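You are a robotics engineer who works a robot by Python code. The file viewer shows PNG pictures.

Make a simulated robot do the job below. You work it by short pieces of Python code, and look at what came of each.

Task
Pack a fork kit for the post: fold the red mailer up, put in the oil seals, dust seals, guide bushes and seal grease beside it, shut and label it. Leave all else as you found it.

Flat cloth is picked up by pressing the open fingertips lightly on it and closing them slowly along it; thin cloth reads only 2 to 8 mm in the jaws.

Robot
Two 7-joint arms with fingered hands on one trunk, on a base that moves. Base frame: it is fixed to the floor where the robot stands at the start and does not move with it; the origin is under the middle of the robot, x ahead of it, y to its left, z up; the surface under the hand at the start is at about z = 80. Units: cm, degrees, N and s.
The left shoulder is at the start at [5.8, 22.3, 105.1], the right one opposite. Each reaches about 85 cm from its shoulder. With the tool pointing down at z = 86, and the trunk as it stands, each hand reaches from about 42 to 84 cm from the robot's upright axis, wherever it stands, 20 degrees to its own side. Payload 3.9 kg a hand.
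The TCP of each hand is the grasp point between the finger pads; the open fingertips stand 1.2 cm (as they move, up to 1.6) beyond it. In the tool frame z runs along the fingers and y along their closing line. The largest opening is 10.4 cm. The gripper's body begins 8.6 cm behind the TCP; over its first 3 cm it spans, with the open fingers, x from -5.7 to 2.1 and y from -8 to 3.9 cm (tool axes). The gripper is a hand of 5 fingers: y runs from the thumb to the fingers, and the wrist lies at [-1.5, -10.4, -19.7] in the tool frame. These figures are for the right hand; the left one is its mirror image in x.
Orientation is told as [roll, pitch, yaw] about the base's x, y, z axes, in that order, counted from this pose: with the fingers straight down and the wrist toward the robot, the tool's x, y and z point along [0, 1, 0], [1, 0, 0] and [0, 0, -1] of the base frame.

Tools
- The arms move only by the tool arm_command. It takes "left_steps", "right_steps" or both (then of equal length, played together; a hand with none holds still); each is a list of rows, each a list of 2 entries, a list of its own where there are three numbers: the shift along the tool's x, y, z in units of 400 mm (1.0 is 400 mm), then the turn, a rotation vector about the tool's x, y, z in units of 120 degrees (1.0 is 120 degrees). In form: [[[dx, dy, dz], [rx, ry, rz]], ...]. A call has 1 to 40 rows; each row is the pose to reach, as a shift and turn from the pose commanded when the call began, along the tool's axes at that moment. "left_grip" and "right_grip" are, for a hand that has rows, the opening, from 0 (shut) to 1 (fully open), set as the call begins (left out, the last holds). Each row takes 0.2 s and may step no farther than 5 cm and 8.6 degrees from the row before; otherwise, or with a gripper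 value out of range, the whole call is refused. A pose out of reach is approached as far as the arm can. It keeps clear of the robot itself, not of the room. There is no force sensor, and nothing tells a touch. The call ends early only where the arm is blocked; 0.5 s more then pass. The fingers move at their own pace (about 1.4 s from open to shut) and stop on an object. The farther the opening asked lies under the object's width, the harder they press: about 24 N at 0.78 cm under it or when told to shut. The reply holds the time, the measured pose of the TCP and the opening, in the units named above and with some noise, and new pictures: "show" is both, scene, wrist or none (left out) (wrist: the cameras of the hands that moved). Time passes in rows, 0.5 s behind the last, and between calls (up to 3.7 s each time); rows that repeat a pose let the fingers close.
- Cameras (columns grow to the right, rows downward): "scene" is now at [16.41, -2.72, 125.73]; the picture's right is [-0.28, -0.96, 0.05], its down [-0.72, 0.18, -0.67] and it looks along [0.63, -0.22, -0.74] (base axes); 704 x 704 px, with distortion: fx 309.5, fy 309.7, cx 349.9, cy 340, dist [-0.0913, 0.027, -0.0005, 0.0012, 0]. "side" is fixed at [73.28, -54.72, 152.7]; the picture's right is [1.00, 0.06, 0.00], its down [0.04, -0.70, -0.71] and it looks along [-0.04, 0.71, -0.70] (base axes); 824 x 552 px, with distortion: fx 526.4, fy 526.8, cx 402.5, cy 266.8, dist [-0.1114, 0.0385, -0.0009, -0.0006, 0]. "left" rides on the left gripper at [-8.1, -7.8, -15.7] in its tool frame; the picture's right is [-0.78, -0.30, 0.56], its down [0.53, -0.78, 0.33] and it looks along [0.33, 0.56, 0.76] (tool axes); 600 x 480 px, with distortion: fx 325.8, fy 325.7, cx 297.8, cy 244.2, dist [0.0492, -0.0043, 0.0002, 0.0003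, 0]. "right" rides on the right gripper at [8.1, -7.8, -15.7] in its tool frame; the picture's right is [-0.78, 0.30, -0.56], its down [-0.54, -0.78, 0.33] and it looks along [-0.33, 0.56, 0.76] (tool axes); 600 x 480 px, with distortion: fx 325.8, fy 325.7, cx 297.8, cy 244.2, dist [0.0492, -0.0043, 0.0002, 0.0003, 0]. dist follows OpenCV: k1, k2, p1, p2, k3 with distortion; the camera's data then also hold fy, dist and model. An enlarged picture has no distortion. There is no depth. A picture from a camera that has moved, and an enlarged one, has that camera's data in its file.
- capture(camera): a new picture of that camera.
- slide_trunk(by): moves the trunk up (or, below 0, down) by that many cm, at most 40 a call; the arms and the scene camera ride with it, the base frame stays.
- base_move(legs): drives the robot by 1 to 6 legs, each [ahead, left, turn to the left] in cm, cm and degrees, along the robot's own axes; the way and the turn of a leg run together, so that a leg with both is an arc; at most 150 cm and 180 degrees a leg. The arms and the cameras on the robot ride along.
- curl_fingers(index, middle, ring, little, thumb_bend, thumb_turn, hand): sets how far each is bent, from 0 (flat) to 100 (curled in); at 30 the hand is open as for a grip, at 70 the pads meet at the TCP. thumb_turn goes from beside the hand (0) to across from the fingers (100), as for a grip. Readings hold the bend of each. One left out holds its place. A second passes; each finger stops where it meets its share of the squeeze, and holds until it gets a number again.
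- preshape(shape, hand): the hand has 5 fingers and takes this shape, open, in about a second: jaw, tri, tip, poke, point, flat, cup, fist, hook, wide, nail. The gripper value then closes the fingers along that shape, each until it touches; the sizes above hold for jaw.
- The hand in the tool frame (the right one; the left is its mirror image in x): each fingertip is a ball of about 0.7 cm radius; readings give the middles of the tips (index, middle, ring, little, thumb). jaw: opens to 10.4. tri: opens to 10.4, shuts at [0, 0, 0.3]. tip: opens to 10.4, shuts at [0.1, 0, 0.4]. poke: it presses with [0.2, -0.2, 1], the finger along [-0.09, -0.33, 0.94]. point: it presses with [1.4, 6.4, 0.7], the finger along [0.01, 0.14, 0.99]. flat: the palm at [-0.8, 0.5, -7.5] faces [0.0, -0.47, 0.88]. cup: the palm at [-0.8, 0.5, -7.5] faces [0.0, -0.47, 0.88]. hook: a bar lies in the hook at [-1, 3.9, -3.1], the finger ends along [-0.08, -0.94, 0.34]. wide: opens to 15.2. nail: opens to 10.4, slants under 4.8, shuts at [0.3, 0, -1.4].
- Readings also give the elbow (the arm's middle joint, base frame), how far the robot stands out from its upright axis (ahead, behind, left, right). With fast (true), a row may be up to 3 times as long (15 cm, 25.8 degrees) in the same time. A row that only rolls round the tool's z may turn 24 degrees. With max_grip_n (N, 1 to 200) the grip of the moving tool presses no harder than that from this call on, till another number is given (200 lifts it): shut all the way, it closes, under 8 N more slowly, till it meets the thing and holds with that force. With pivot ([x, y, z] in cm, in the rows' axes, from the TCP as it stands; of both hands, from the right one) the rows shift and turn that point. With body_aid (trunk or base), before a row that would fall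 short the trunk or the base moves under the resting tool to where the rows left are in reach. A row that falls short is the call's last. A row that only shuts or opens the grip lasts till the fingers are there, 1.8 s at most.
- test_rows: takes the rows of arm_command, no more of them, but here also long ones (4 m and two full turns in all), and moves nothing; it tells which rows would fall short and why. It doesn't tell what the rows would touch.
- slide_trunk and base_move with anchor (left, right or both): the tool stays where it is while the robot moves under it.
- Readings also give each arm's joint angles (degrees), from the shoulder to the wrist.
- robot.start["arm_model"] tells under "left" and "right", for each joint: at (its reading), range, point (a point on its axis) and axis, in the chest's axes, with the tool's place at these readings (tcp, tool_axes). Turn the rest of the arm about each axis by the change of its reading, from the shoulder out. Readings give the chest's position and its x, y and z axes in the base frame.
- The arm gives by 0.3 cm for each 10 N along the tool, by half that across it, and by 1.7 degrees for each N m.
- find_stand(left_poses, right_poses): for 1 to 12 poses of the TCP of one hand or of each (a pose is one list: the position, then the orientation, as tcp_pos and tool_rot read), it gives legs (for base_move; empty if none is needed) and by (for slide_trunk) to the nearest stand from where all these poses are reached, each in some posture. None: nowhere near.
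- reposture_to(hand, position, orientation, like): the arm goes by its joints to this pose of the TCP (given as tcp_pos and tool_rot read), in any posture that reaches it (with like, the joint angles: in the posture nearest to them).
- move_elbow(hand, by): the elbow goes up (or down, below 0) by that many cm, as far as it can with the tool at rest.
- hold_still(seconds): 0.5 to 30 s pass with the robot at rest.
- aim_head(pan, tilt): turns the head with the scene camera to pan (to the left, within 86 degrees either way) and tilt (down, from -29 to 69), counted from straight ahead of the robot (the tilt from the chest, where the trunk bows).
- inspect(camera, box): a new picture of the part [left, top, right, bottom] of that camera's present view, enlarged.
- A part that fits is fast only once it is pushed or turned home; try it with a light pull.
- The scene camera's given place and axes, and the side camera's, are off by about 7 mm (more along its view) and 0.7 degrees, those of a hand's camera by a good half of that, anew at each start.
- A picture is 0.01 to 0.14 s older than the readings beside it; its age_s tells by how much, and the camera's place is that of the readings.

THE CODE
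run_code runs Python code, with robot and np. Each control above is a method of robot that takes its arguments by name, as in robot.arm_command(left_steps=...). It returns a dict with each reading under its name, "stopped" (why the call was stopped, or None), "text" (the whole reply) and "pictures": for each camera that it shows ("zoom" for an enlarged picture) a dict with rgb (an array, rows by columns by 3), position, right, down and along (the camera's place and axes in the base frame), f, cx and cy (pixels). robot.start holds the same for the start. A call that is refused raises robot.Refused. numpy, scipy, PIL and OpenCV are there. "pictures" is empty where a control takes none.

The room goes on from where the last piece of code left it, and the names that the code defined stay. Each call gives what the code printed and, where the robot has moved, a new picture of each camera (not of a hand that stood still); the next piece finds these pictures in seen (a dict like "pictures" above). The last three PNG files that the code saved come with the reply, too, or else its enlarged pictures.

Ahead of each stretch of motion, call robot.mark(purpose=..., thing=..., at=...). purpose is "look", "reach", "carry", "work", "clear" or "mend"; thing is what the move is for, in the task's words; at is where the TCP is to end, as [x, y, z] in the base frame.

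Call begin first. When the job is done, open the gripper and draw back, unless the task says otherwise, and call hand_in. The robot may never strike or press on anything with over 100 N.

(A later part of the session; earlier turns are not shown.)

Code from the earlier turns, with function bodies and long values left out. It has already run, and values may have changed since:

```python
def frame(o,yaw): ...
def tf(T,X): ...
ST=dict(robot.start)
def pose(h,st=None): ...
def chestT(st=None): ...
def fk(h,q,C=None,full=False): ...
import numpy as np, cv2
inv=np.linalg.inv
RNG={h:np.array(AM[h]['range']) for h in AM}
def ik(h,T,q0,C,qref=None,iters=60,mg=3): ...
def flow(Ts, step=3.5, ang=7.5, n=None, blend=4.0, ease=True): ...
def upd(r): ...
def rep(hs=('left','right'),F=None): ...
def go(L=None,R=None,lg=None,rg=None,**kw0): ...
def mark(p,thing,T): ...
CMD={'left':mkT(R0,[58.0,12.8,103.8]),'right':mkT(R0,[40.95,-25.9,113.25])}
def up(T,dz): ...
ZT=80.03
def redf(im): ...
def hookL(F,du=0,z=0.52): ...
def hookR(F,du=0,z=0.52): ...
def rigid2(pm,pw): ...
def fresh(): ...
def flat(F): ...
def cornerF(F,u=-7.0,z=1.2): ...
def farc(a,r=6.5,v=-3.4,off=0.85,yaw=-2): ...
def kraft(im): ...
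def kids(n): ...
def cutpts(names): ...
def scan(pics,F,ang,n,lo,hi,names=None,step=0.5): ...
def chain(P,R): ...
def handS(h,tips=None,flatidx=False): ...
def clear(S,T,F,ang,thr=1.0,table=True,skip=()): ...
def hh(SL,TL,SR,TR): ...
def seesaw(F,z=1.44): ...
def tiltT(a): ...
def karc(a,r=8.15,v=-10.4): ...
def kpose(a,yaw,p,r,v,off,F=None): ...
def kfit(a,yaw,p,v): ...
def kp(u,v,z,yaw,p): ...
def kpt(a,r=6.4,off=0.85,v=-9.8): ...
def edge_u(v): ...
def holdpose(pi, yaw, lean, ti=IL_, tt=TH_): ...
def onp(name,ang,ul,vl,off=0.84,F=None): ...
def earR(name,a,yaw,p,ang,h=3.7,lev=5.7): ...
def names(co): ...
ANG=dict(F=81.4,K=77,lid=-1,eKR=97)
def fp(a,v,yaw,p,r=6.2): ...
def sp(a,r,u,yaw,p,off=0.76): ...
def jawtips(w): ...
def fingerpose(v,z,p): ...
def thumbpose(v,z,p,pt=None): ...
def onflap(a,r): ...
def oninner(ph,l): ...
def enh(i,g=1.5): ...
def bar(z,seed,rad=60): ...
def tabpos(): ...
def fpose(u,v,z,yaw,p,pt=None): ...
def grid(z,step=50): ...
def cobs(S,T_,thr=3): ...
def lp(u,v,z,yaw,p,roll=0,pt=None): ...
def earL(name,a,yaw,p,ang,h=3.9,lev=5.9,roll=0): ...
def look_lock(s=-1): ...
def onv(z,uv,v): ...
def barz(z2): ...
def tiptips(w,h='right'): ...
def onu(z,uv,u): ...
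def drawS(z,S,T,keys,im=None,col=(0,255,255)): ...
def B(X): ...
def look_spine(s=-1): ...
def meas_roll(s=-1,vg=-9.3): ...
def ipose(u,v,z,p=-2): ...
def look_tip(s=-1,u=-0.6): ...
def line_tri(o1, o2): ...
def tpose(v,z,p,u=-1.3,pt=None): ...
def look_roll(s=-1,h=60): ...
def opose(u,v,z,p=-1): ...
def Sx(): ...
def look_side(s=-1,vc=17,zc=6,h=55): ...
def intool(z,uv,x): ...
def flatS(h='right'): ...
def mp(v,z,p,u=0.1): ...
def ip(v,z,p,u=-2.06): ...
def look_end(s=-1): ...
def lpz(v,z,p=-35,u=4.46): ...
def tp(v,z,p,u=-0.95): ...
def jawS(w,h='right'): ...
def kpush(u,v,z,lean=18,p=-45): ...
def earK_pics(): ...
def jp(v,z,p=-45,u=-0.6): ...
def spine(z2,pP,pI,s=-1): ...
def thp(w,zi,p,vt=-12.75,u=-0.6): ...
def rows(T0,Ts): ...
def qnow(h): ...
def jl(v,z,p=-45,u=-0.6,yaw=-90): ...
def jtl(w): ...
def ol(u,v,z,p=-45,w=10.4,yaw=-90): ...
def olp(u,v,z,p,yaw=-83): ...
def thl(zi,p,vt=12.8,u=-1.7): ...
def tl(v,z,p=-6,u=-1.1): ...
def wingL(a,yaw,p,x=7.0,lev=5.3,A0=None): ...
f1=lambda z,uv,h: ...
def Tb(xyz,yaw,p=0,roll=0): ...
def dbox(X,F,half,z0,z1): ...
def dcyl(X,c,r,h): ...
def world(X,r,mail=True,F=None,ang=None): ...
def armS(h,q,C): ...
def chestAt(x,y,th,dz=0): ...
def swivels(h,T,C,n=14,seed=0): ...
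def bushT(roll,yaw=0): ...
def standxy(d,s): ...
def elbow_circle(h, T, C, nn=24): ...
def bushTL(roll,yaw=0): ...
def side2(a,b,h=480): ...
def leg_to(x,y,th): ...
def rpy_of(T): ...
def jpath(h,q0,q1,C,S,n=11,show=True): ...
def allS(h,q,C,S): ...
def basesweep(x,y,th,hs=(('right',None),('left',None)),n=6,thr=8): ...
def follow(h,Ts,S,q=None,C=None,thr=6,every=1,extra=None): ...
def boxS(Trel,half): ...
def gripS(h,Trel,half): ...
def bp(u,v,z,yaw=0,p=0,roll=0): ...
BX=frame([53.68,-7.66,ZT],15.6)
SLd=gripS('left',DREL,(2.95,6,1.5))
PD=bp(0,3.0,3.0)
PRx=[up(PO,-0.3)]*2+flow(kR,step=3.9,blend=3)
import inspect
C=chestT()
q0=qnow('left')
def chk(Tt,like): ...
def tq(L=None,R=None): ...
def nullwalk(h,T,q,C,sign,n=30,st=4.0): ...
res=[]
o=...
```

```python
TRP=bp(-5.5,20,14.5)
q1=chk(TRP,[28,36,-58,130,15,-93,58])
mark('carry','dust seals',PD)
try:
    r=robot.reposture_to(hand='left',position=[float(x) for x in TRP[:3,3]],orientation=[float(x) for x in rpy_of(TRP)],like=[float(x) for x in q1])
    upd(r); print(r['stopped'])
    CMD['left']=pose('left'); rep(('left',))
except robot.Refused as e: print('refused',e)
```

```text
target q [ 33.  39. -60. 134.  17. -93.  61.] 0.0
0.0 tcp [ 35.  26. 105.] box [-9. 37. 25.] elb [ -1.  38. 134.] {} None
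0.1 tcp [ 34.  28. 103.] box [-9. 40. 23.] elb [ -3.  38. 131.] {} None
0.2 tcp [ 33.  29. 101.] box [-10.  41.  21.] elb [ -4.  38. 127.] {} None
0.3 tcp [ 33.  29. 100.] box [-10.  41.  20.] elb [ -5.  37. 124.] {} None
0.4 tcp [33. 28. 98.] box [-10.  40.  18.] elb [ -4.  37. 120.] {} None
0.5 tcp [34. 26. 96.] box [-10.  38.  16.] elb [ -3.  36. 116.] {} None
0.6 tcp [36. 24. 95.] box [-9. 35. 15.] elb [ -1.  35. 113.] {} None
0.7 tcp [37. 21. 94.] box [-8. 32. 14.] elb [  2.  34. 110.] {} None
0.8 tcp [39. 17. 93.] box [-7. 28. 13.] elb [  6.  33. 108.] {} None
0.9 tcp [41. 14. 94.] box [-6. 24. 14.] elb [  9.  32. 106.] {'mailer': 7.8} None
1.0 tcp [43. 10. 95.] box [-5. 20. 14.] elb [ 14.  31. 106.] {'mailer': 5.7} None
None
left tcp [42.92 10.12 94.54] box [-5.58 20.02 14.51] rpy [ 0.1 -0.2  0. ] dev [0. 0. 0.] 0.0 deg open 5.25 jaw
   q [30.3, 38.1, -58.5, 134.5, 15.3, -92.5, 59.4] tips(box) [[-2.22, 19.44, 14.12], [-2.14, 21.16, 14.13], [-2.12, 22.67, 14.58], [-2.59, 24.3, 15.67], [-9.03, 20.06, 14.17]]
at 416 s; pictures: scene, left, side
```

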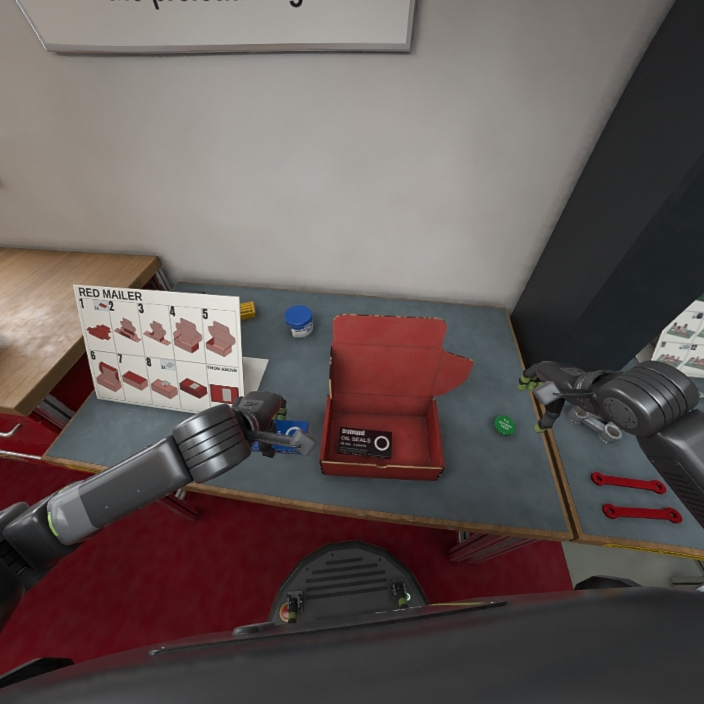

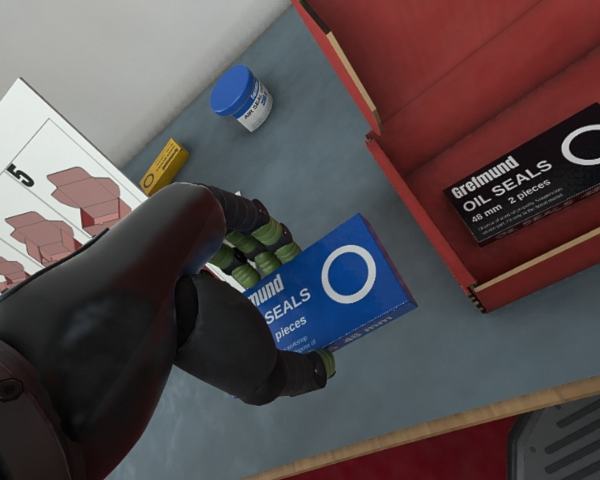

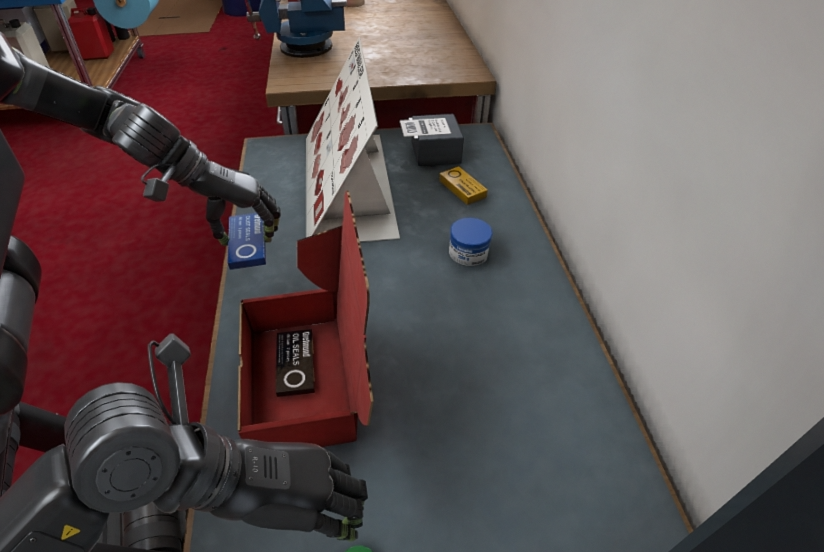

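```python
pl=seen['left']; ps=seen['scene']; pd=seen['side']
for uv in [(443,190),(480,246),(597,102)]:
    print(tf(inv(BX),f1(pl,uv,ZT+0.22+1.5)).round(2))
for uv in [(339,428),(392,431),(391,455),(336,452)]:
    print('scene',tf(inv(BX),f1(ps,uv,ZT+0.22+1.5)).round(2))
for uv in [(277,331),(312,329),(314,389),(277,392)]:
    print('side',tf(inv(BX),f1(pd,uv,ZT+0.22+1.5)).round(2))
print(SLd['item'][:,:3].min(0),SLd['item'][:,:3].max(0))
path=flow([CMD['left'],bp(-6.3,8,13.5),bp(-4.5,4.2,12.2),bp(-0.3,2.9,10.6),bp(0,3.0,6),PD],step=3.8,blend=2.5)
for T in path:
    print(tf(inv(BX),T[:3,3]).round(1),clear(SLd,T,BX,ANG,thr=1.5,table=False))
print(tq(path))
```

```text
[3.2  9.19 1.72]
[-3.02  9.66  1.72]
[ 2.51 -2.62  1.72]
scene [2.24 8.88 1.72]
scene [ 2.15 -3.36  1.72]
scene [-3.56 -2.98  1.72]
scene [-3.53  9.09  1.72]
side [-2.97  9.27  1.72]
side [3.02 8.47 1.72]
side [ 2.17 -3.67  1.72]
side [-3.59 -3.05  1.72]
[-5.23 -2.41  0.46] [5.8  2.54 0.96]
[-5.7 17.9 14.3] {}
[-5.9 14.5 14. ] {}
[-6.1 11.  13.8] {}
[-5.9  7.6 13.3] {}
[-4.4  4.7 12.3] {}
[-1.6  3.3 11. ] {}
[-0.1  3.   8. ] {}
[0.  3.  4.6] {}
[-0.  3.  3.] {'f1:K': 1.4, 'item:base': 1.3}
every row is in reach
at 416 s; pictures: scene, side
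```

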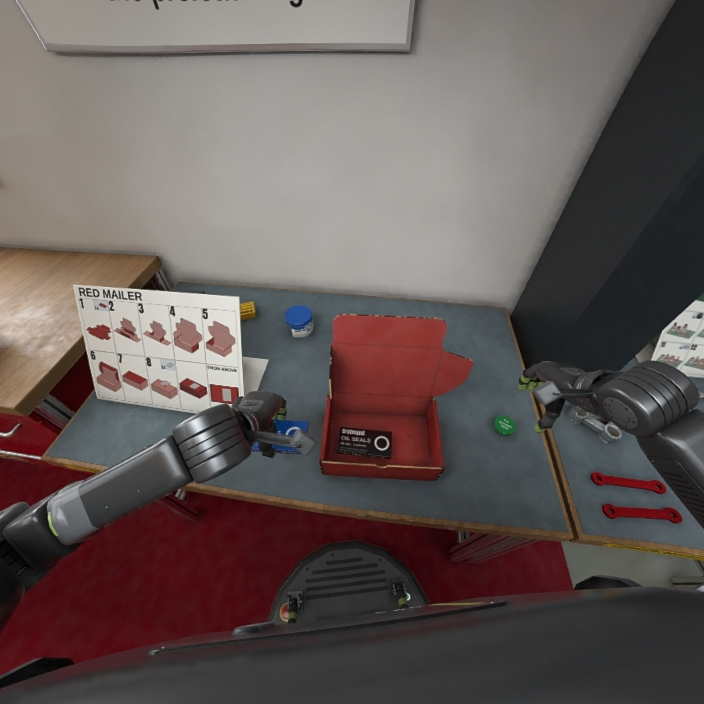

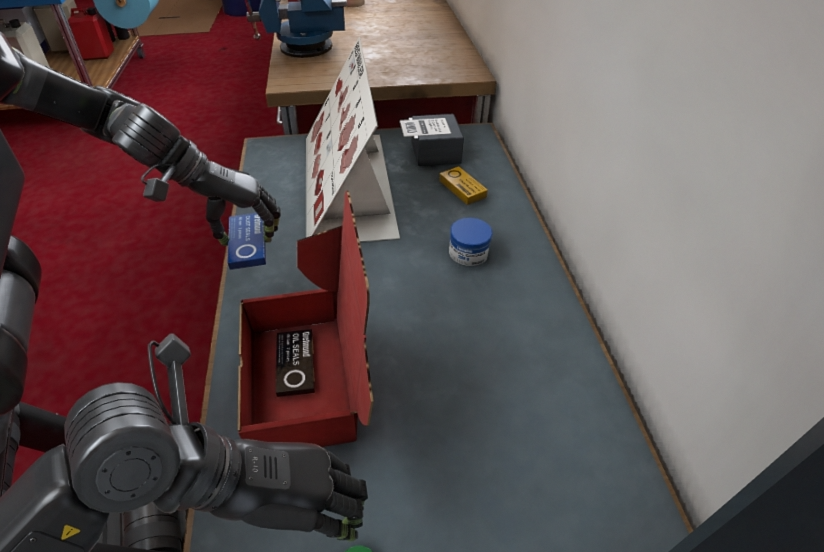

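```python
PD=bp(-0.2,2.85,3.15,-1.5)
path=flow([CMD['left'],bp(-6.3,8,13.5),bp(-4.5,4.2,12.2),bp(-0.4,2.85,10.6,-1.5),bp(-0.2,2.85,6,-1.5),PD],step=3.6,blend=2.5)
mark('carry','dust seals',PD)
r=go(path,None)
rep(('left',))
```

```text
left tcp [52.86 -4.98 83.18] box [-0.07  2.8   3.15] rpy [-0.4 -0.1 -1.3] dev [ 0.13 -0.05  0.  ] 0.5 deg open 5.25 jaw
   q [31.5, 8.3, -73.7, 98.0, -0.7, -82.2, 65.5] tips(box) [[3.28, 2.14, 2.76], [3.4, 3.86, 2.76], [3.45, 5.37, 3.19], [3.03, 7.02, 4.27], [-3.52, 2.92, 2.81]]
at 418 s; pictures: scene, left, side
```

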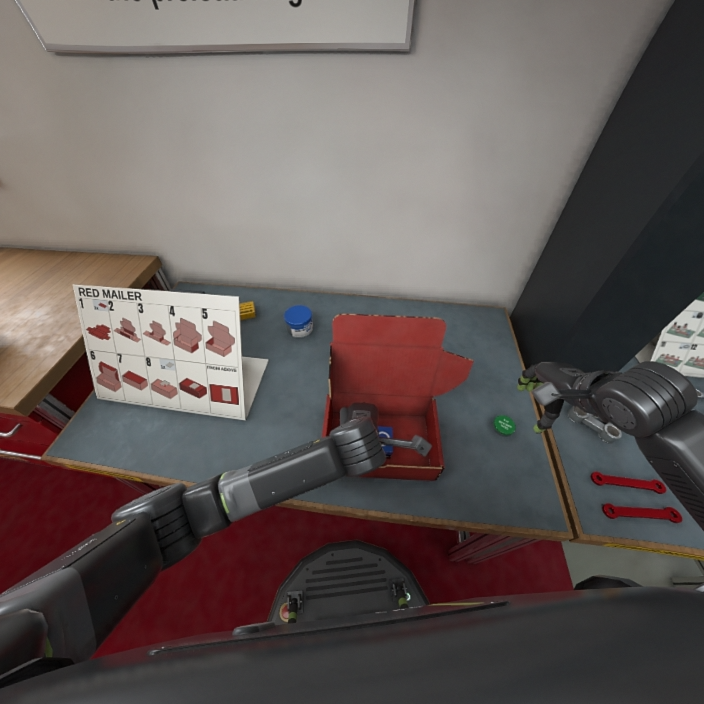

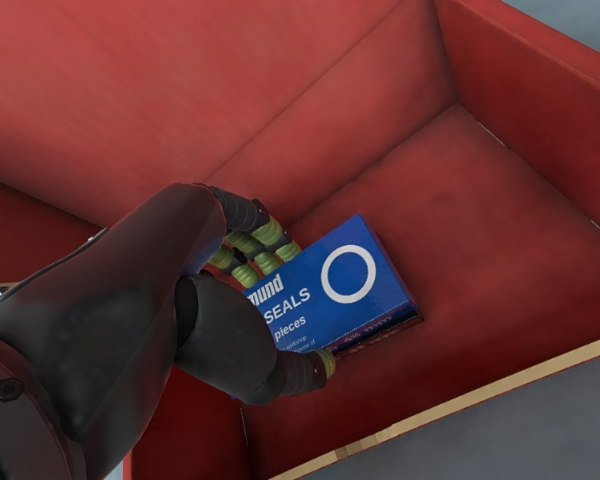

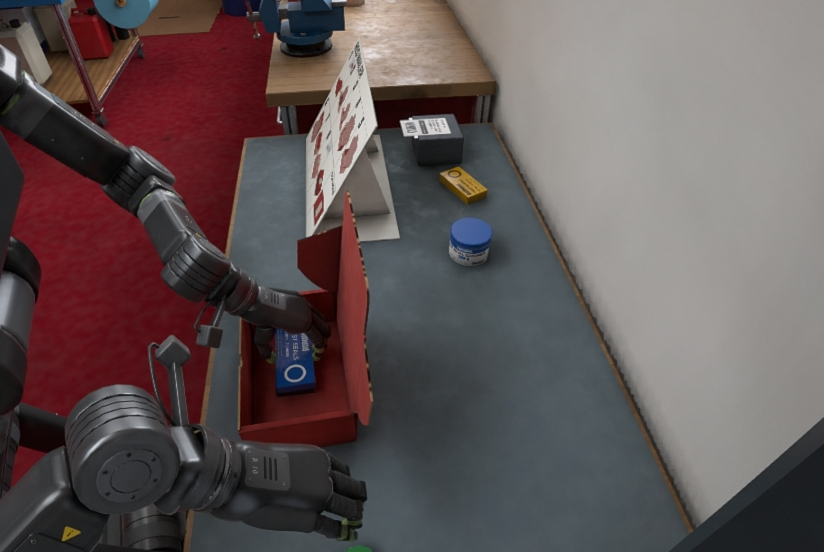

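```python
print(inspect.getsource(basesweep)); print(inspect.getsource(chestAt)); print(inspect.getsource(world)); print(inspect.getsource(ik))
print(chestT().round(1)); 
for k in ['SL','SLo','SJL','SJ']:
    print(k, k in globals())
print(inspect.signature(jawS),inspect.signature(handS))
print(list(SLd.keys()))
```

```text
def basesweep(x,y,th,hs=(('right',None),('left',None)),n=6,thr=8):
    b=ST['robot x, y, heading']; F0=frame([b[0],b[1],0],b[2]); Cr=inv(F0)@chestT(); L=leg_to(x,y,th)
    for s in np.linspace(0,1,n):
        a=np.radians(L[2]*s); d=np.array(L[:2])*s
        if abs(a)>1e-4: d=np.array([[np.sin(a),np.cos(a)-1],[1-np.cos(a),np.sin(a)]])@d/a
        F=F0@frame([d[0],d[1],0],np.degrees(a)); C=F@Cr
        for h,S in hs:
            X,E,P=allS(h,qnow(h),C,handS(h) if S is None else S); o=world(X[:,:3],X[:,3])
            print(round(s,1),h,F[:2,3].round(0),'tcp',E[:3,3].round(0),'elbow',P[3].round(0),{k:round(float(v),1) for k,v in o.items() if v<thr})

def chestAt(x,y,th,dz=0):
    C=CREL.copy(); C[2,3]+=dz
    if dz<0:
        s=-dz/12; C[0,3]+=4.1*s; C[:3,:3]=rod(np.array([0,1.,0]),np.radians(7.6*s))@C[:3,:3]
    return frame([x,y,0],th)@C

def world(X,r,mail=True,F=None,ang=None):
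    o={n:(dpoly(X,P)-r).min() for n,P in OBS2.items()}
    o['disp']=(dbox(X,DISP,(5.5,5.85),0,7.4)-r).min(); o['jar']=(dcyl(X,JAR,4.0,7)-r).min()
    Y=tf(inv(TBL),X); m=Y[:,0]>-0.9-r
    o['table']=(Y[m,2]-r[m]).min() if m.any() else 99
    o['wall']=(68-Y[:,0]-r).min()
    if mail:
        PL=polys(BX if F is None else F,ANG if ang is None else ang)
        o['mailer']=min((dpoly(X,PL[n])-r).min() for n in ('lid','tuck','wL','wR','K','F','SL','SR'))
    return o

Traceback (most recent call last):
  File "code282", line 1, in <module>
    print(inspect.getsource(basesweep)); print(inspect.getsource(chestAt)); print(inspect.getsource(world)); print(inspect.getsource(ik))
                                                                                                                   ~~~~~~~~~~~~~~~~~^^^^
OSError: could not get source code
at 418 s; pictures: none, as the robot has not moved
```

```python
print(chestT().round(1)); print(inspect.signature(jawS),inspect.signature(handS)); print(list(SLd.keys()))
SL7=jawS('left',4.3) if True else None
print({k:v.shape for k,v in SL7.items()})
DZ=chestT()[2,3]-118
def scan(h,T,C,S,seed,n=26,st=10):
    q,e=ik(h,T,np.array(seed,float),C)
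    if e>0.2: print('no ik',e); return
    allq=[x for x in nullwalk(h,T,q,C,-1,n,st)][::-1]+[(q,e,armS(h,q,C)[1][3])]+nullwalk(h,T,q,C,1,n,st)
    for q,e,el in allq:
        mg=np.minimum(q-RNG[h][:,0],RNG[h][:,1]-q).min()
        if mg<0: continue
        X,E,P=allS(h,q,C,S); o=world(X[:,:3],X[:,3])
        print(q.round(0),'mg',round(float(mg)),'elb',el.round(0),{k:round(float(v),1) for k,v in o.items() if v<7 and k!='table'})
CC=chestAt(14.2,0.2,-55,DZ)
scan('left',bushTL(25),CC,SL7,[49,91,-125,63,64,-33,96],n=14)
```

```text
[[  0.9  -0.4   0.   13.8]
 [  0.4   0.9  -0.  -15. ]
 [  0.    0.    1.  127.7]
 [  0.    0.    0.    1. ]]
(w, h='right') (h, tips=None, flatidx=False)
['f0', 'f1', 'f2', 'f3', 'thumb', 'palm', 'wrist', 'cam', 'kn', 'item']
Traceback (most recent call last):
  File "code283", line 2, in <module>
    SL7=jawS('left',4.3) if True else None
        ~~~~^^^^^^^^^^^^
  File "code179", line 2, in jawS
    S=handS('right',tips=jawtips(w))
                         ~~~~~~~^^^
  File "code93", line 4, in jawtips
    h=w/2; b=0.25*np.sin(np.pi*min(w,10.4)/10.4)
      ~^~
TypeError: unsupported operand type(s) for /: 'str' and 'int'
at 418 s; pictures: none, as the robot has not moved
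```

```python
SL7=jawS(7.6,'left')
DZ=chestT()[2,3]-118
def scan(h,T,C,S,seed,n=26,st=10):
    q,e=ik(h,T,np.array(seed,float),C)
    if e>0.2: print('no ik',e); return
    allq=[x for x in nullwalk(h,T,q,C,-1,n,st)][::-1]+[(q,e,armS(h,q,C)[1][3])]+nullwalk(h,T,q,C,1,n,st)
    for q,e,el in allq:
        mg=np.minimum(q-RNG[h][:,0],RNG[h][:,1]-q).min()
        if mg<0: continue
        X,E,P=allS(h,q,C,S); o=world(X[:,:3],X[:,3])
        print(q.round(0),'mg',round(float(mg)),'elb',el.round(0),{k:round(float(v),1) for k,v in o.items() if v<7 and k!='table'})
CC=chestAt(14.2,0.2,-55,DZ)
print(armS('left',np.array([49,91,-125,63,64,-33,96.]),CC)[1].round(0))
scan('left',bushTL(25),CC,SL7,[49,91,-125,63,64,-33,96],n=14)
```

```text
[[ 28.   8. 127.]
 [ 34.  12. 127.]
 [ 42.  17. 127.]
 [ 61.  31. 125.]
 [ 67.  33. 118.]
 [ 77.  35. 100.]
 [ 78.  39.  96.]]
[  67.   92. -141.   63.   64.  -34.   96.] mg 6 elb [ 60.  31. 125.] {'card': 4.7, 'disp': 4.8, 'jar': 3.3}
[  59.   91. -134.   63.   64.  -34.   96.] mg 13 elb [ 61.  31. 125.] {'card': 4.7, 'disp': 4.8, 'jar': 3.3}
[  52.   91. -127.   63.   64.  -33.   96.] mg 20 elb [ 61.  31. 125.] {'card': 4.7, 'disp': 4.8, 'jar': 3.3}
[  45.   91. -121.   63.   64.  -33.   96.] mg 26 elb [ 61.  31. 125.] {'card': 4.7, 'disp': 4.8, 'jar': 3.3}
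[  38.   91. -114.   63.   64.  -33.   96.] mg 33 elb [ 61.  31. 125.] {'card': 4.7, 'disp': 4.8, 'jar': 3.3}
[  31.   91. -107.   63.   65.  -33.   96.] mg 40 elb [ 61.  30. 126.] {'card': 4.8, 'disp': 4.8, 'jar': 3.3}
[  23.   91. -100.   63.   65.  -33.   96.] mg 47 elb [ 61.  30. 126.] {'card': 4.8, 'disp': 4.8, 'jar': 3.3}
[ 16.  91. -93.  63.  65. -33.  97.] mg 54 elb [ 61.  30. 126.] {'card': 4.8, 'disp': 4.8, 'jar': 3.3}
[  9.  91. -86.  63.  65. -33.  97.] mg 56 elb [ 61.  30. 126.] {'card': 4.8, 'disp': 4.8, 'jar': 3.3}
[  2.  91. -79.  63.  65. -32.  97.] mg 56 elb [ 61.  30. 126.] {'card': 4.8, 'disp': 4.8, 'jar': 3.3}
[ -5.  91. -72.  63.  65. -32.  97.] mg 56 elb [ 61.  30. 126.] {'card': 4.8, 'disp': 4.8, 'jar': 3.3}
[-13.  91. -65.  63.  65. -32.  97.] mg 53 elb [ 61.  30. 126.] {'card': 4.8, 'disp': 4.8, 'jar': 3.3}
[-20.  91. -58.  63.  65. -32.  97.] mg 46 elb [ 61.  30. 126.] {'card': 4.8, 'disp': 4.8, 'jar': 3.3}
[-27.  91. -51.  63.  66. -32.  97.] mg 39 elb [ 61.  30. 126.] {'card': 4.8, 'disp': 4.8, 'jar': 3.3}
[-34.  91. -44.  63.  66. -32.  98.] mg 32 elb [ 61.  30. 126.] {'card': 4.8, 'disp': 4.8, 'jar': 3.3}
[-42.  92. -37.  63.  66. -31.  98.] mg 24 elb [ 61.  30. 126.] {'card': 4.9, 'disp': 4.8, 'jar': 3.3}
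[-49.  92. -31.  63.  67. -31.  98.] mg 17 elb [ 61.  30. 126.] {'card': 4.9, 'disp': 4.8, 'jar': 3.3}
[-57.  93. -24.  63.  67. -30.  99.] mg 9 elb [ 62.  29. 126.] {'card': 4.9, 'disp': 4.8, 'jar': 3.3}
[-64.  94. -19.  63.  68. -29. 100.] mg 2 elb [ 62.  29. 126.] {'card': 5.0, 'disp': 4.8, 'jar': 3.3}
at 418 s; pictures: none, as the robot has not moved
```

```python
def scan2(h,T,C,S,seeds,show=True):
    out=[]
    for sd in seeds:
        q,e=ik(h,T,np.array(sd,float),C,qref=np.array(sd,float))
        if e>0.2: continue
        for q,e,el in [x for x in nullwalk(h,T,q,C,-1,10,9)][::-1]+[(q,e,armS(h,q,C)[1][3])]+nullwalk(h,T,q,C,1,8,9):
            mg=np.minimum(q-RNG[h][:,0],RNG[h][:,1]-q).min()
            if mg<3 or e>0.1: continue
            X,E,P=allS(h,q,C,S); o=world(X[:,:3],X[:,3]); o.pop('table')
            out.append((q,mg,el,o))
            if show: print(q.round(0),'mg',round(float(mg)),'elb',el.round(0),{k:round(float(v),1) for k,v in o.items() if v<7})
    return out
_=scan2('left',bushTL(25),CC,SL7,[[30,70,-80,63,40,-50,80]])
```

```text
[  68.   92. -142.   63.   64.  -34.   95.] mg 5 elb [ 60.  31. 125.] {'card': 4.7, 'disp': 4.8, 'jar': 3.3}
[  61.   91. -136.   63.   64.  -34.   96.] mg 11 elb [ 61.  31. 125.] {'card': 4.7, 'disp': 4.8, 'jar': 3.3}
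[  55.   91. -130.   63.   64.  -34.   96.] mg 17 elb [ 61.  31. 125.] {'card': 4.7, 'disp': 4.8, 'jar': 3.3}
[  48.   91. -123.   63.   64.  -33.   96.] mg 24 elb [ 61.  31. 125.] {'card': 4.7, 'disp': 4.8, 'jar': 3.3}
[  42.   91. -117.   63.   64.  -33.   96.] mg 30 elb [ 61.  31. 125.] {'card': 4.7, 'disp': 4.8, 'jar': 3.3}
[  35.   91. -111.   63.   64.  -33.   96.] mg 36 elb [ 61.  30. 125.] {'card': 4.8, 'disp': 4.8, 'jar': 3.3}
[  29.   91. -105.   63.   65.  -33.   96.] mg 42 elb [ 61.  30. 126.] {'card': 4.8, 'disp': 4.8, 'jar': 3.3}
[ 22.  91. -98.  63.  65. -33.  96.] mg 49 elb [ 61.  30. 126.] {'card': 4.8, 'disp': 4.8, 'jar': 3.3}
[ 16.  91. -92.  63.  65. -33.  97.] mg 55 elb [ 61.  30. 126.] {'card': 4.8, 'disp': 4.8, 'jar': 3.3}
[  9.  91. -86.  63.  65. -33.  97.] mg 56 elb [ 61.  30. 126.] {'card': 4.8, 'disp': 4.8, 'jar': 3.3}
[  3.  91. -80.  63.  65. -32.  97.] mg 56 elb [ 61.  30. 126.] {'card': 4.8, 'disp': 4.8, 'jar': 3.3}
[ -4.  91. -73.  63.  65. -32.  97.] mg 56 elb [ 61.  30. 126.] {'card': 4.8, 'disp': 4.8, 'jar': 3.3}
[-10.  91. -67.  63.  65. -32.  97.] mg 56 elb [ 61.  30. 126.] {'card': 4.8, 'disp': 4.8, 'jar': 3.3}
[-17.  91. -61.  63.  65. -32.  97.] mg 49 elb [ 61.  30. 126.] {'card': 4.8, 'disp': 4.8, 'jar': 3.3}
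[-23.  91. -55.  63.  66. -32.  97.] mg 43 elb [ 61.  30. 126.] {'card': 4.8, 'disp': 4.8, 'jar': 3.3}
[-30.  91. -49.  63.  66. -32.  97.] mg 36 elb [ 61.  30. 126.] {'card': 4.8, 'disp': 4.8, 'jar': 3.3}
[-36.  92. -42.  63.  66. -32.  98.] mg 30 elb [ 61.  30. 126.] {'card': 4.8, 'disp': 4.8, 'jar': 3.3}
at 418 s; pictures: none, as the robot has not moved
```

```python
from scipy.optimize import least_squares
from scipy.spatial.transform import Rotation as Rot
def ik_fix(h,T,C,seed,j=1,val=70):
    idx=[i for i in range(7) if i!=j]
    def f(x):
        q=np.insert(x,j,val); E=fk(h,q,C)
        return np.r_[E[:3,3]-T[:3,3],Rot.from_matrix(T[:3,:3].T@E[:3,:3]).as_rotvec()*30]
    lo=RNG[h][idx,0]+2; hi=RNG[h][idx,1]-2
    s=least_squares(f,np.clip(np.array(seed,float)[idx],lo+0.1,hi-0.1),bounds=(lo,hi),max_nfev=60)
    return np.insert(s.x,j,val),np.linalg.norm(s.fun)
for stand in [(14.2,0.2,-55),(14.2,0.2,-40),(12.6,8,-55),(12.6,8,-40),(12.6,8,-25),(15.5,-6,-40),(15.5,-6,-25)]:
    Cc=chestAt(*stand,DZ)
    for roll in (15,25,35):
        for q2 in (82,74,66):
            best=None
            for sd in ([70,70,-130,63,60,-40,90],[20,70,-60,63,40,-50,70],[100,70,-120,63,30,-40,120]):
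                q,e=ik_fix('left',bushTL(roll),Cc,sd,1,q2)
                if e<0.1:
                    X,E,P=allS('left',q,Cc,SL7); o=world(X[:,:3],X[:,3]); o.pop('table')
                    if best is None or o['card']>best[0]: best=(o['card'],q,P[3],o)
            if best and best[0]>1.5: print(stand,roll,best[1].round(0),best[2].round(0),{k:round(float(v),1) for k,v in best[3].items() if v<7})
```

```text
(14.2, 0.2, -55) 35 [-42.  82. -17.  58.  56. -51.  81.] [ 59.  32. 122.] {'card': 2.8, 'disp': 5.4, 'jar': 0.5}
(14.2, 0.2, -40) 15 [  79.   82. -137.   63.   58.  -36.   92.] [ 55.  38. 124.] {'card': 2.6, 'strutR': 6.9, 'disp': 4.4, 'jar': 6.1}
(12.6, 8, -55) 25 [-55.  82.   5.  69.  51. -54.  90.] [ 57.  40. 123.] {'card': 3.6, 'disp': 4.8, 'jar': 3.3}
(12.6, 8, -55) 25 [-50.  74.  12.  69.  43. -61.  83.] [ 55.  42. 120.] {'card': 1.5, 'strutR': 6.9, 'disp': 4.8, 'jar': 3.3}
(12.6, 8, -55) 35 [  75.   82. -143.   63.   68.  -52.   90.] [ 62.  34. 124.] {'card': 4.6, 'disp': 5.4, 'jar': 0.5}
(12.6, 8, -40) 35 [  66.   66. -117.   53.   59.  -64.   80.] [ 57.  38. 120.] {'card': 1.5, 'disp': 5.4, 'jar': 0.5}
at 418 s; pictures: none, as the robot has not moved
```

```python
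def jac(h,q,C):
    E0=fk(h,q,C); J=np.zeros((6,7))
    for j in range(7):
        dq=q.copy(); dq[j]+=0.05; E=fk(h,dq,C)
        J[:3,j]=(E[:3,3]-E0[:3,3])/0.05
        J[3:,j]=Rot.from_matrix(E[:3,:3]@E0[:3,:3].T).as_rotvec()/0.05*30
    return E0,J
def mn_step(h,T,q,C,W=None,qp=None,k=0.0,it=5):
    W=np.ones(7) if W is None else W
    for i in range(it):
        E0,J=jac(h,q,C); er=np.r_[T[:3,3]-E0[:3,3],Rot.from_matrix(T[:3,:3]@E0[:3,:3].T).as_rotvec()*30]
        Jw=J*W; Ji=W[:,None]*(Jw.T@np.linalg.inv(Jw@Jw.T+1e-4*np.eye(6)))
        dq=Ji@er
        if qp is not None and i==0: dq+=(np.eye(7)-Ji@J)@(k*(qp-q))
        q=np.clip(q+dq,RNG[h][:,0]+1,RNG[h][:,1]-1)
    E0=fk(h,q,C)
    return q,np.linalg.norm(T[:3,3]-E0[:3,3])
def mn_follow(h,Ts,q,C,**kw):
    for T in Ts: q,e=mn_step(h,T,q,C,**kw)
    return q
C=chestT()
print(mn_follow('left',path,np.array([30.3,38.1,-58.5,134.5,15.3,-92.5,59.4]),C).round(0),qnow('left').round(0))
print(mn_follow('right',PRx,np.array([6.5,12.2,-44.4,108.8,-16.8,-83.1,54.5]),C).round(0),qnow('right').round(0))
```

```text
[ 32.   8. -74.  99.  -0. -83.  65.] [ 32.   8. -74.  98.  -1. -82.  66.]
[-20.  50.  19. 135.  38. -81.  33.] [-21.  50.  20. 135.  38. -79.  32.]
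at 418 s; pictures: none, as the robot has not moved
```

```python
def base_frames(x,y,th,n=14,b=None):
    b=ST['robot x, y, heading'] if b is None else b
    F0=frame([b[0],b[1],0],b[2]); F1=frame([x,y,0],th); D=inv(F0)@F1
    a=np.radians(((th-b[2]+180)%360)-180); 
    d=D[:2,3]
    if abs(a)>1e-4: d=np.linalg.solve(np.array([[np.sin(a),np.cos(a)-1],[1-np.cos(a),np.sin(a)]])/a,d)
    out=[]
    for s in np.linspace(0,1,n+1)[1:]:
        aa=a*s; dd=d*s
        if abs(aa)>1e-4: dd=np.array([[np.sin(aa),np.cos(aa)-1],[1-np.cos(aa),np.sin(aa)]])@dd/aa
        out.append(F0@frame([dd[0],dd[1],0],np.degrees(aa)))
    return out,F0
def mgn(h,q): return float(np.minimum(q-RNG[h][:,0],RNG[h][:,1]-q).min())
def sim(h,seq,q,S,show=True,thr=5,every=1,ign=('table',)):
    worst={}; mm=99
    for i,(T,Cc) in enumerate(seq):
        q,e=mn_step(h,T,q,Cc); mm=min(mm,mgn(h,q))
        if e>0.3: worst['reach']=min(worst.get('reach',0),-e)
        if i%every==0 or i==len(seq)-1:
            X,E,P=allS(h,q,Cc,S); o=world(X[:,:3],X[:,3])
            for k,v in o.items():
                if k not in ign: worst[k]=min(worst.get(k,99),v)
            if show: print(T[:3,3].round(0),q.round(0),round(e,1),'elb',P[3].round(0),{k:round(float(v),1) for k,v in o.items() if v<thr and k not in ign})
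    return q,mm,{k:round(float(v),1) for k,v in worst.items() if v<thr}
C=chestT()
def run_bush(stand,H1,mid,roll=25,show=True):
    p1=flow([CMD['left'],bp(-0.4,2.85,10.5),bp(-6,4.5,14),bp(-6.3,17,17),H1],step=4.2,blend=3)
    Fs,F0=base_frames(*stand); Cr=inv(F0)@C
    G=bushTL(roll)
    p2=flow([H1]+mid+[up(G,9),G],step=4.2,blend=4)
    q,m1,w1=sim('left',[(T,C) for T in p1],qnow('left'),SL7,show,every=2)
    q,m2,w2=sim('left',[(H1,F@Cr) for F in Fs],q,SL7,show,every=3)
    q,m3,w3=sim('left',[(T,Fs[-1]@Cr) for T in p2],q,SL7,show)
    print(stand,'margins',round(m1),round(m2),round(m3),w1,w2,w3,q.round(0))
    return q
H1=Tb([62,14,99],20)
_=run_bush((14.2,0.2,-55),H1,[Tb([76,22,100],30,0,15),Tb([82,38,97],36,0,25)])
```

```text
[53. -5. 86.] [ 33.   8. -73. 102.   1. -87.  65.] 0.0 elb [ 23.  17. 100.] {'mailer': 1.8}
[49. -5. 92.] [  34.    8.  -71.  116.    3. -102.   64.] 0.0 elb [ 24.  17. 101.] {'mailer': 1.8}
[45.  0. 95.] [  33.   18.  -66.  130.    7. -106.   62.] 0.0 elb [ 21.  22. 101.] {'mailer': 2.0}
[45.  8. 97.] [  34.   29.  -57.  133.   17. -102.   58.] 0.0 elb [ 18.  28. 104.] {}
[53. 11. 98.] [ 41.  25. -53. 118.  21. -96.  53.] 0.0 elb [ 21.  27. 105.] {}
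[60. 13. 99.] [ 48.  20. -52. 101.  23. -90.  48.] 0.0 elb [ 26.  26. 108.] {}
[62. 14. 99.] [ 50.  18. -51.  96.  24. -88.  47.] 0.0 elb [ 27.  26. 108.] {'mailer': 4.8}
[62. 14. 99.] [ 48.  23. -49. 100.  23. -90.  49.] 0.0 elb [ 28.  27. 108.] {'mailer': 4.8}
[62. 14. 99.] [ 40.  38. -41. 111.  23. -96.  59.] 0.0 elb [ 31.  32. 108.] {'mailer': 4.8}
[62. 14. 99.] [ 26.  54. -29. 123.  26. -99.  72.] 0.0 elb [ 36.  36. 110.] {'mailer': 4.8}
[62. 14. 99.] [ -8.  78.  -7. 135.  35. -93.  97.] 0.0 elb [ 43.  41. 120.] {'mailer': 4.8}
[62. 14. 99.] [ -47.   51.   39.  143.   25. -103.   86.] 1.7 elb [ 42.  40. 113.] {'mailer': 3.0}
[62. 14. 99.] [ -54.   43.   45.  143.   24. -103.   85.] 3.8 elb [ 42.  40. 113.] {'card': 4.6, 'mailer': 1.4}
[64. 15. 99.] [ -53.   45.   48.  143.   26. -104.   83.] 1.1 elb [ 43.  40. 113.] {'mailer': 2.4}
[68. 17. 99.] [ -51.   49.   50.  137.   29. -105.   80.] 0.0 elb [ 45.  39. 114.] {'mailer': 3.1}
[ 71.  19. 100.] [ -51.   53.   52.  129.   31. -106.   77.] 0.0 elb [ 47.  39. 115.] {}
[ 74.  21. 100.] [ -50.   57.   52.  120.   32. -105.   74.] 0.0 elb [ 49.  38. 116.] {}
[ 77.  24. 100.] [ -51.   58.   53.  113.   31. -103.   70.] 0.0 elb [ 50.  38. 116.] {}
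[78. 28. 99.] [ -52.   58.   55.  107.   31. -100.   66.] 0.0 elb [ 49.  38. 117.] {}
[80. 32. 98.] [-54.  58.  56. 100.  30. -96.  62.] 0.0 elb [ 49.  39. 117.] {}
[81. 36. 97.] [-54.  58.  56.  93.  29. -92.  58.] 0.0 elb [ 49.  39. 117.] {}
[82. 39. 96.] [-55.  58.  56.  86.  29. -87.  56.] 0.0 elb [ 49.  39. 117.] {}
[81. 43. 94.] [-55.  56.  55.  81.  28. -81.  54.] 0.0 elb [ 48.  39. 117.] {'card': 4.2}
[81. 46. 91.] [-54.  55.  53.  76.  28. -75.  53.] 0.0 elb [ 48.  39. 116.] {'card': 2.9}
[81. 47. 87.] [-51.  54.  46.  70.  27. -69.  54.] 0.0 elb [ 48.  38. 115.] {'card': 0.8}
[81. 47. 83.] [-45.  55.  38.  64.  25. -64.  56.] 0.0 elb [ 49.  37. 113.] {'card': -1.5, 'strutR': 3.1, 'disp': 4.8}
[81. 47. 82.] [-41.  54.  34.  60.  24. -62.  57.] 0.0 elb [ 49.  36. 113.] {'card': -2.5, 'strutR': 1.9, 'disp': 4.8, 'jar': 3.3}
(14.2, 0.2, -55) margins 8 1 1 {'mailer': 1.8} {'card': 4.6, 'mailer': 1.4, 'reach': -3.8} {'reach': -1.1, 'card': -2.5, 'strutR': 1.9, 'disp': 4.8, 'jar': 3.3, 'mailer': 2.4} [-41.  54.  34.  60.  24. -62.  57.]
at 418 s; pictures: none, as the robot has not moved
```

```python
def run2(stand,H1,show=True):
    p1=flow([CMD['left'],bp(-0.4,2.85,9),H1],step=4.2,blend=3)
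    Fs,F0=base_frames(*stand); Cr=inv(F0)@C
    q,m1,w1=sim('left',[(T,C) for T in p1],qnow('left'),SL7,False,every=2)
    q,m2,w2=sim('left',[(H1,F@Cr) for F in Fs],q,SL7,show,every=2)
    print(stand,'margins',round(m1),round(m2),w1,w2,q.round(0))
    return q,Fs[-1]@Cr
H1=bp(-2.5,2.85,12.5)
qa,Cc=run2((14.2,0.2,-55),H1)
for q,e,el in nullwalk('left',H1,qa,Cc,1,12,10): print(q.round(0),el.round(0))
```

```text
[51. -6. 93.] [  35.    8.  -68.  114.    2. -103.   66.] 0.0 elb [ 26.  18. 101.] {'mailer': 2.3}
[51. -6. 93.] [  33.   13.  -64.  117.    0. -108.   71.] 0.0 elb [ 29.  19. 101.] {'mailer': 2.3}
[51. -6. 93.] [  30.   18.  -60.  120.   -2. -112.   76.] 0.0 elb [ 33.  20. 100.] {'mailer': 2.3}
[51. -6. 93.] [  26.   22.  -55.  124.   -3. -114.   81.] 1.3 elb [ 36.  21. 100.] {'mailer': 3.4}
[51. -6. 93.] [  21.   25.  -49.  129.   -6. -114.   85.] 3.3 elb [ 40.  20. 100.] {'mailer': 4.0}
[51. -6. 93.] [  12.   26.  -40.  134.  -12. -114.   85.] 5.2 elb [41. 20. 98.] {'mailer': 4.7}
[51. -6. 93.] [  -2.   17.  -26.  139.  -28. -114.   74.] 4.9 elb [38. 18. 96.] {'mailer': 4.9}
[51. -6. 93.] [  -9.    8.  -17.  140.  -38. -114.   66.] 2.9 elb [34. 17. 95.] {'mailer': 4.3}
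(14.2, 0.2, -55) margins 14 1 {'mailer': 1.7} {'mailer': 2.3, 'reach': -5.6} [  -9.    8.  -17.  140.  -38. -114.   66.]
[  -8.   12.  -19.  140.  -35. -124.   70.] [36. 18. 95.]
[  -7.   17.  -22.  140.  -30. -127.   76.] [39. 18. 96.]
[  -4.   21.  -25.  140.  -25. -129.   82.] [42. 19. 97.]
[  -2.   26.  -28.  140.  -20. -131.   88.] [44. 19. 97.]
[   0.   29.  -31.  140.  -15. -133.   94.] [46. 19. 98.]
[   3.   33.  -35.  140.   -9. -133.  100.] [49. 19. 99.]
[   6.   36.  -38.  140.   -4. -134.  106.] [ 51.  19. 101.]
[   9.   39.  -42.  140.    1. -134.  112.] [ 52.  19. 102.]
[  13.   42.  -47.  140.    7. -134.  118.] [ 54.  18. 103.]
[  17.   45.  -51.  140.   11. -133.  124.] [ 56.  18. 104.]
[  21.   47.  -56.  140.   16. -132.  129.] [ 57.  17. 106.]
[  26.   49.  -61.  140.   20. -131.  134.] [ 58.  17. 107.]
at 418 s; pictures: none, as the robot has not moved
```

```python
def run3(stand,H1,nup,mid,roll=25,show=True,nup2=0):
    p1=flow([CMD['left'],bp(-0.4,2.85,10.5),bp(-6,4.5,14),bp(-6.3,17,16),H1],step=4.2,blend=3)
    Fs,F0=base_frames(*stand); Cr=inv(F0)@C
    G=bushTL(roll)
    p2=flow([H1]+mid+[up(G,9),G],step=4.2,blend=4)
    q=mn_follow('left',p1,qnow('left'),C)
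    if nup: q=nullwalk('left',H1,q,C,1,nup,10)[-1][0]
    if show: print('start',q.round(0),armS('left',q,C)[1][3].round(0))
    q,m2,w2=sim('left',[(H1,F@Cr) for F in Fs],q,SL7,show,every=2)
    if nup2: q=nullwalk('left',H1,q,Fs[-1]@Cr,1,nup2,10)[-1][0]
    q,m3,w3=sim('left',[(T,Fs[-1]@Cr) for T in p2],q,SL7,show,every=2)
    print(stand,nup,'margins',round(m2),round(m3),w2,w3,q.round(0))
    return q
H1=Tb([68,15,96],25)
mid=[Tb([77,24,97],30,0,15),Tb([82,38,96],36,0,25)]
for nup in (4,6,8,10):
    run3((14.2,0.2,-55),H1,nup,mid,show=(nup==8))
```

```text
(14.2, 0.2, -55) 4 margins 8 13 {'mailer': 0.7} {'card': 4.5, 'disp': 4.8, 'jar': 3.3, 'mailer': 2.6} [  31.   89. -109.   60.   67.  -33.   93.]
(14.2, 0.2, -55) 6 margins 8 13 {'mailer': 0.7} {'card': 4.5, 'disp': 4.8, 'jar': 3.3, 'mailer': 2.6} [  54.   89. -133.   60.   68.  -32.   94.]
start [  86.   17. -106.   77.   52.  -59.   77.] [ 33.  27. 125.]
[68. 15. 96.] [  87.   23. -107.   82.   51.  -61.   81.] 0.0 elb [ 35.  29. 125.] {'mailer': 0.7}
[68. 15. 96.] [  88.   35. -108.   90.   48.  -65.   89.] 0.0 elb [ 37.  32. 126.] {'mailer': 0.7}
[68. 15. 96.] [  88.   48. -109.   99.   46.  -69.   95.] 0.0 elb [ 40.  34. 126.] {'mailer': 0.7}
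[68. 15. 96.] [  89.   61. -111.  108.   44.  -73.  101.] 0.0 elb [ 43.  36. 126.] {'mailer': 0.7}
[68. 15. 96.] [  89.   75. -112.  117.   41.  -77.  106.] 0.0 elb [ 46.  38. 127.] {'mailer': 0.7}
[68. 15. 96.] [  89.   90. -114.  125.   38.  -80.  110.] 0.0 elb [ 49.  39. 127.] {'mailer': 0.7}
[68. 15. 96.] [  87.  106. -115.  132.   35.  -82.  113.] 0.0 elb [ 51.  39. 127.] {'mailer': 0.7}
[68. 15. 96.] [  86.  114. -116.  136.   33.  -82.  115.] 0.0 elb [ 51.  39. 127.] {'mailer': 0.7}
[70. 17. 96.] [  86.  114. -113.  131.   37.  -82.  110.] 0.0 elb [ 51.  39. 127.] {'mailer': 2.6}
[76. 23. 97.] [  85.  112. -108.  116.   44.  -83.   95.] 0.0 elb [ 52.  39. 128.] {}
[79. 30. 97.] [  83.  112. -108.  102.   47.  -79.   84.] 0.0 elb [ 52.  38. 128.] {}
[82. 38. 96.] [  82.  111. -111.   87.   49.  -73.   76.] 0.0 elb [ 53.  38. 128.] {}
[81. 45. 91.] [  82.  110. -122.   77.   51.  -59.   75.] 0.0 elb [ 53.  38. 128.] {}
[81. 47. 84.] [  81.   96. -146.   64.   62.  -39.   89.] 1.8 elb [ 58.  33. 126.] {'card': 5.0}
[81. 47. 82.] [  67.   89. -146.   60.   68.  -32.   94.] 0.7 elb [ 60.  30. 125.] {'card': 4.7, 'jar': 3.5}
(14.2, 0.2, -55) 8 margins 8 1 {'mailer': 0.7} {'card': 4.7, 'jar': 3.5, 'mailer': 2.6, 'reach': -1.8} [  67.   89. -146.   60.   68.  -32.   94.]
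(14.2, 0.2, -55) 10 margins 8 1 {'mailer': 0.7} {'card': 1.3, 'mailer': 2.6, 'reach': -5.7} [ 128.  117. -146.   61.   36.  -56.   68.]
at 418 s; pictures: none, as the robot has not moved
```

```python
for H1 in [Tb([68,18,96],25),Tb([68,18,99],15),Tb([70,18,98],10,0,-10),Tb([72,18,100],20),Tb([68,18,102],25)]:
    print(H1[:3,3],np.round(rpy_of(H1)))
    p1=flow([CMD['left'],bp(-0.4,2.85,10.5),bp(-6,4.5,14),bp(-6.3,17,16),H1],step=4.2,blend=3)
    q,m,w=sim('left',[(T,C) for T in p1],qnow('left'),SL7,False); print('  in',q.round(0),round(m),w,armS('left',q,C)[1][3].round(0))
    for nup in (0,2,4,5):
        run3((14.2,0.2,-55),H1,nup,mid,show=False)
```

```text
[68. 18. 96.] [ 0.  0. 25.]
  in [ 54.  14. -52.  76.  22. -78.  45.] 9 {'card': 4.9, 'mailer': 1.0} [ 30.  24. 110.]
(14.2, 0.2, -55) 0 margins 9 13 {'card': 4.9, 'mailer': 2.0} {'card': 4.5, 'disp': 4.8, 'jar': 3.3, 'mailer': 3.8} [-21.  89. -55.  60.  66. -34.  93.]
(14.2, 0.2, -55) 2 margins 9 13 {'card': 4.9, 'mailer': 2.0} {'card': 4.5, 'disp': 4.8, 'jar': 3.3, 'mailer': 3.8} [  6.  89. -83.  60.  67. -33.  93.]
(14.2, 0.2, -55) 4 margins 9 13 {'card': 4.9, 'mailer': 2.0} {'card': 4.5, 'disp': 4.8, 'jar': 3.3, 'mailer': 3.8} [  30.   89. -108.   60.   67.  -33.   93.]
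(14.2, 0.2, -55) 5 margins 9 13 {'card': 4.9, 'mailer': 2.0} {'card': 4.5, 'disp': 4.8, 'jar': 3.3, 'mailer': 3.8} [  41.   89. -120.   60.   68.  -33.   93.]
[68. 18. 99.] [ 0.  0. 15.]
  in [ 57.  16. -51.  78.  30. -76.  34.] 9 {'mailer': 1.8} [ 29.  25. 111.]
(14.2, 0.2, -55) 0 margins 6 11 {'mailer': 4.3} {'card': 4.5, 'disp': 4.8, 'jar': 3.3, 'mailer': 4.5} [-13.  89. -64.  60.  67. -34.  93.]
(14.2, 0.2, -55) 2 margins 6 11 {'mailer': 4.3} {'card': 4.5, 'disp': 4.8, 'jar': 3.3, 'mailer': 4.5} [ 13.  89. -90.  60.  67. -33.  93.]
(14.2, 0.2, -55) 4 margins 6 11 {'mailer': 4.3} {'card': 4.5, 'disp': 4.8, 'jar': 3.3, 'mailer': 4.5} [  36.   89. -114.   60.   68.  -33.   93.]
(14.2, 0.2, -55) 5 margins 6 11 {'mailer': 4.3} {'card': 4.5, 'disp': 4.8, 'jar': 3.3, 'mailer': 4.5} [  47.   89. -126.   60.   68.  -33.   94.]
[70. 18. 98.] [-10.   0.  10.]
  in [ 57.  16. -48.  70.  42. -66.  25.] 8 {'card': 4.1, 'mailer': 1.8} [ 29.  25. 111.]
(14.2, 0.2, -55) 0 margins 12 14 {'card': 4.2} {'card': 4.5, 'disp': 4.8, 'jar': 3.3} [-25.  89. -51.  60.  66. -34.  93.]
(14.2, 0.2, -55) 2 margins 12 14 {'card': 4.2} {'card': 4.5, 'disp': 4.8, 'jar': 3.3} [  2.  89. -79.  60.  67. -33.  93.]
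(14.2, 0.2, -55) 4 margins 12 14 {'card': 4.2} {'card': 4.5, 'disp': 4.8, 'jar': 3.3} [  27.   89. -104.   60.   67.  -33.   93.]
(14.2, 0.2, -55) 5 margins 12 14 {'card': 4.2} {'card': 4.5, 'disp': 4.8, 'jar': 3.3} [  38.   89. -116.   60.   68.  -33.   93.]
[ 72.  18. 100.] [ 0.  0. 20.]
  in [ 62.   9. -51.  66.  28. -75.  36.] 9 {'mailer': 1.8} [ 33.  23. 113.]
(14.2, 0.2, -55) 0 margins 13 17 {} {'card': 4.5, 'disp': 4.8, 'jar': 3.3} [ -8.  89. -69.  60.  67. -34.  93.]
(14.2, 0.2, -55) 2 margins 13 17 {} {'card': 4.5, 'disp': 4.8, 'jar': 3.3} [ 15.  89. -93.  60.  67. -33.  93.]
(14.2, 0.2, -55) 4 margins 13 17 {} {'card': 4.5, 'disp': 4.8, 'jar': 3.3} [  39.   89. -118.   60.   68.  -33.   93.]
(14.2, 0.2, -55) 5 margins 13 17 {} {'card': 4.5, 'disp': 4.8, 'jar': 3.3} [  51.   89. -130.   60.   68.  -33.   94.]
[ 68.  18. 102.] [ 0.  0. 25.]
  in [ 59.  13. -49.  79.  25. -85.  43.] 9 {'mailer': 1.8} [ 31.  24. 112.]
(14.2, 0.2, -55) 0 margins 5 9 {} {'card': -2.6, 'strutR': 0.8, 'disp': 4.8, 'jar': 3.3} [-38.  51.  38.  60.  19. -63.  53.]
(14.2, 0.2, -55) 2 margins 5 10 {} {'card': 4.5, 'disp': 4.8, 'jar': 3.3} [ 14.  89. -91.  60.  67. -33.  93.]
(14.2, 0.2, -55) 4 margins 5 10 {} {'card': 4.5, 'disp': 4.8, 'jar': 3.3} [  38.   89. -116.   60.   68.  -33.   93.]
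(14.2, 0.2, -55) 5 margins 5 10 {} {'card': 4.5, 'disp': 4.8, 'jar': 3.3} [  49.   89. -128.   60.   68.  -33.   94.]
at 418 s; pictures: none, as the robot has not moved
```

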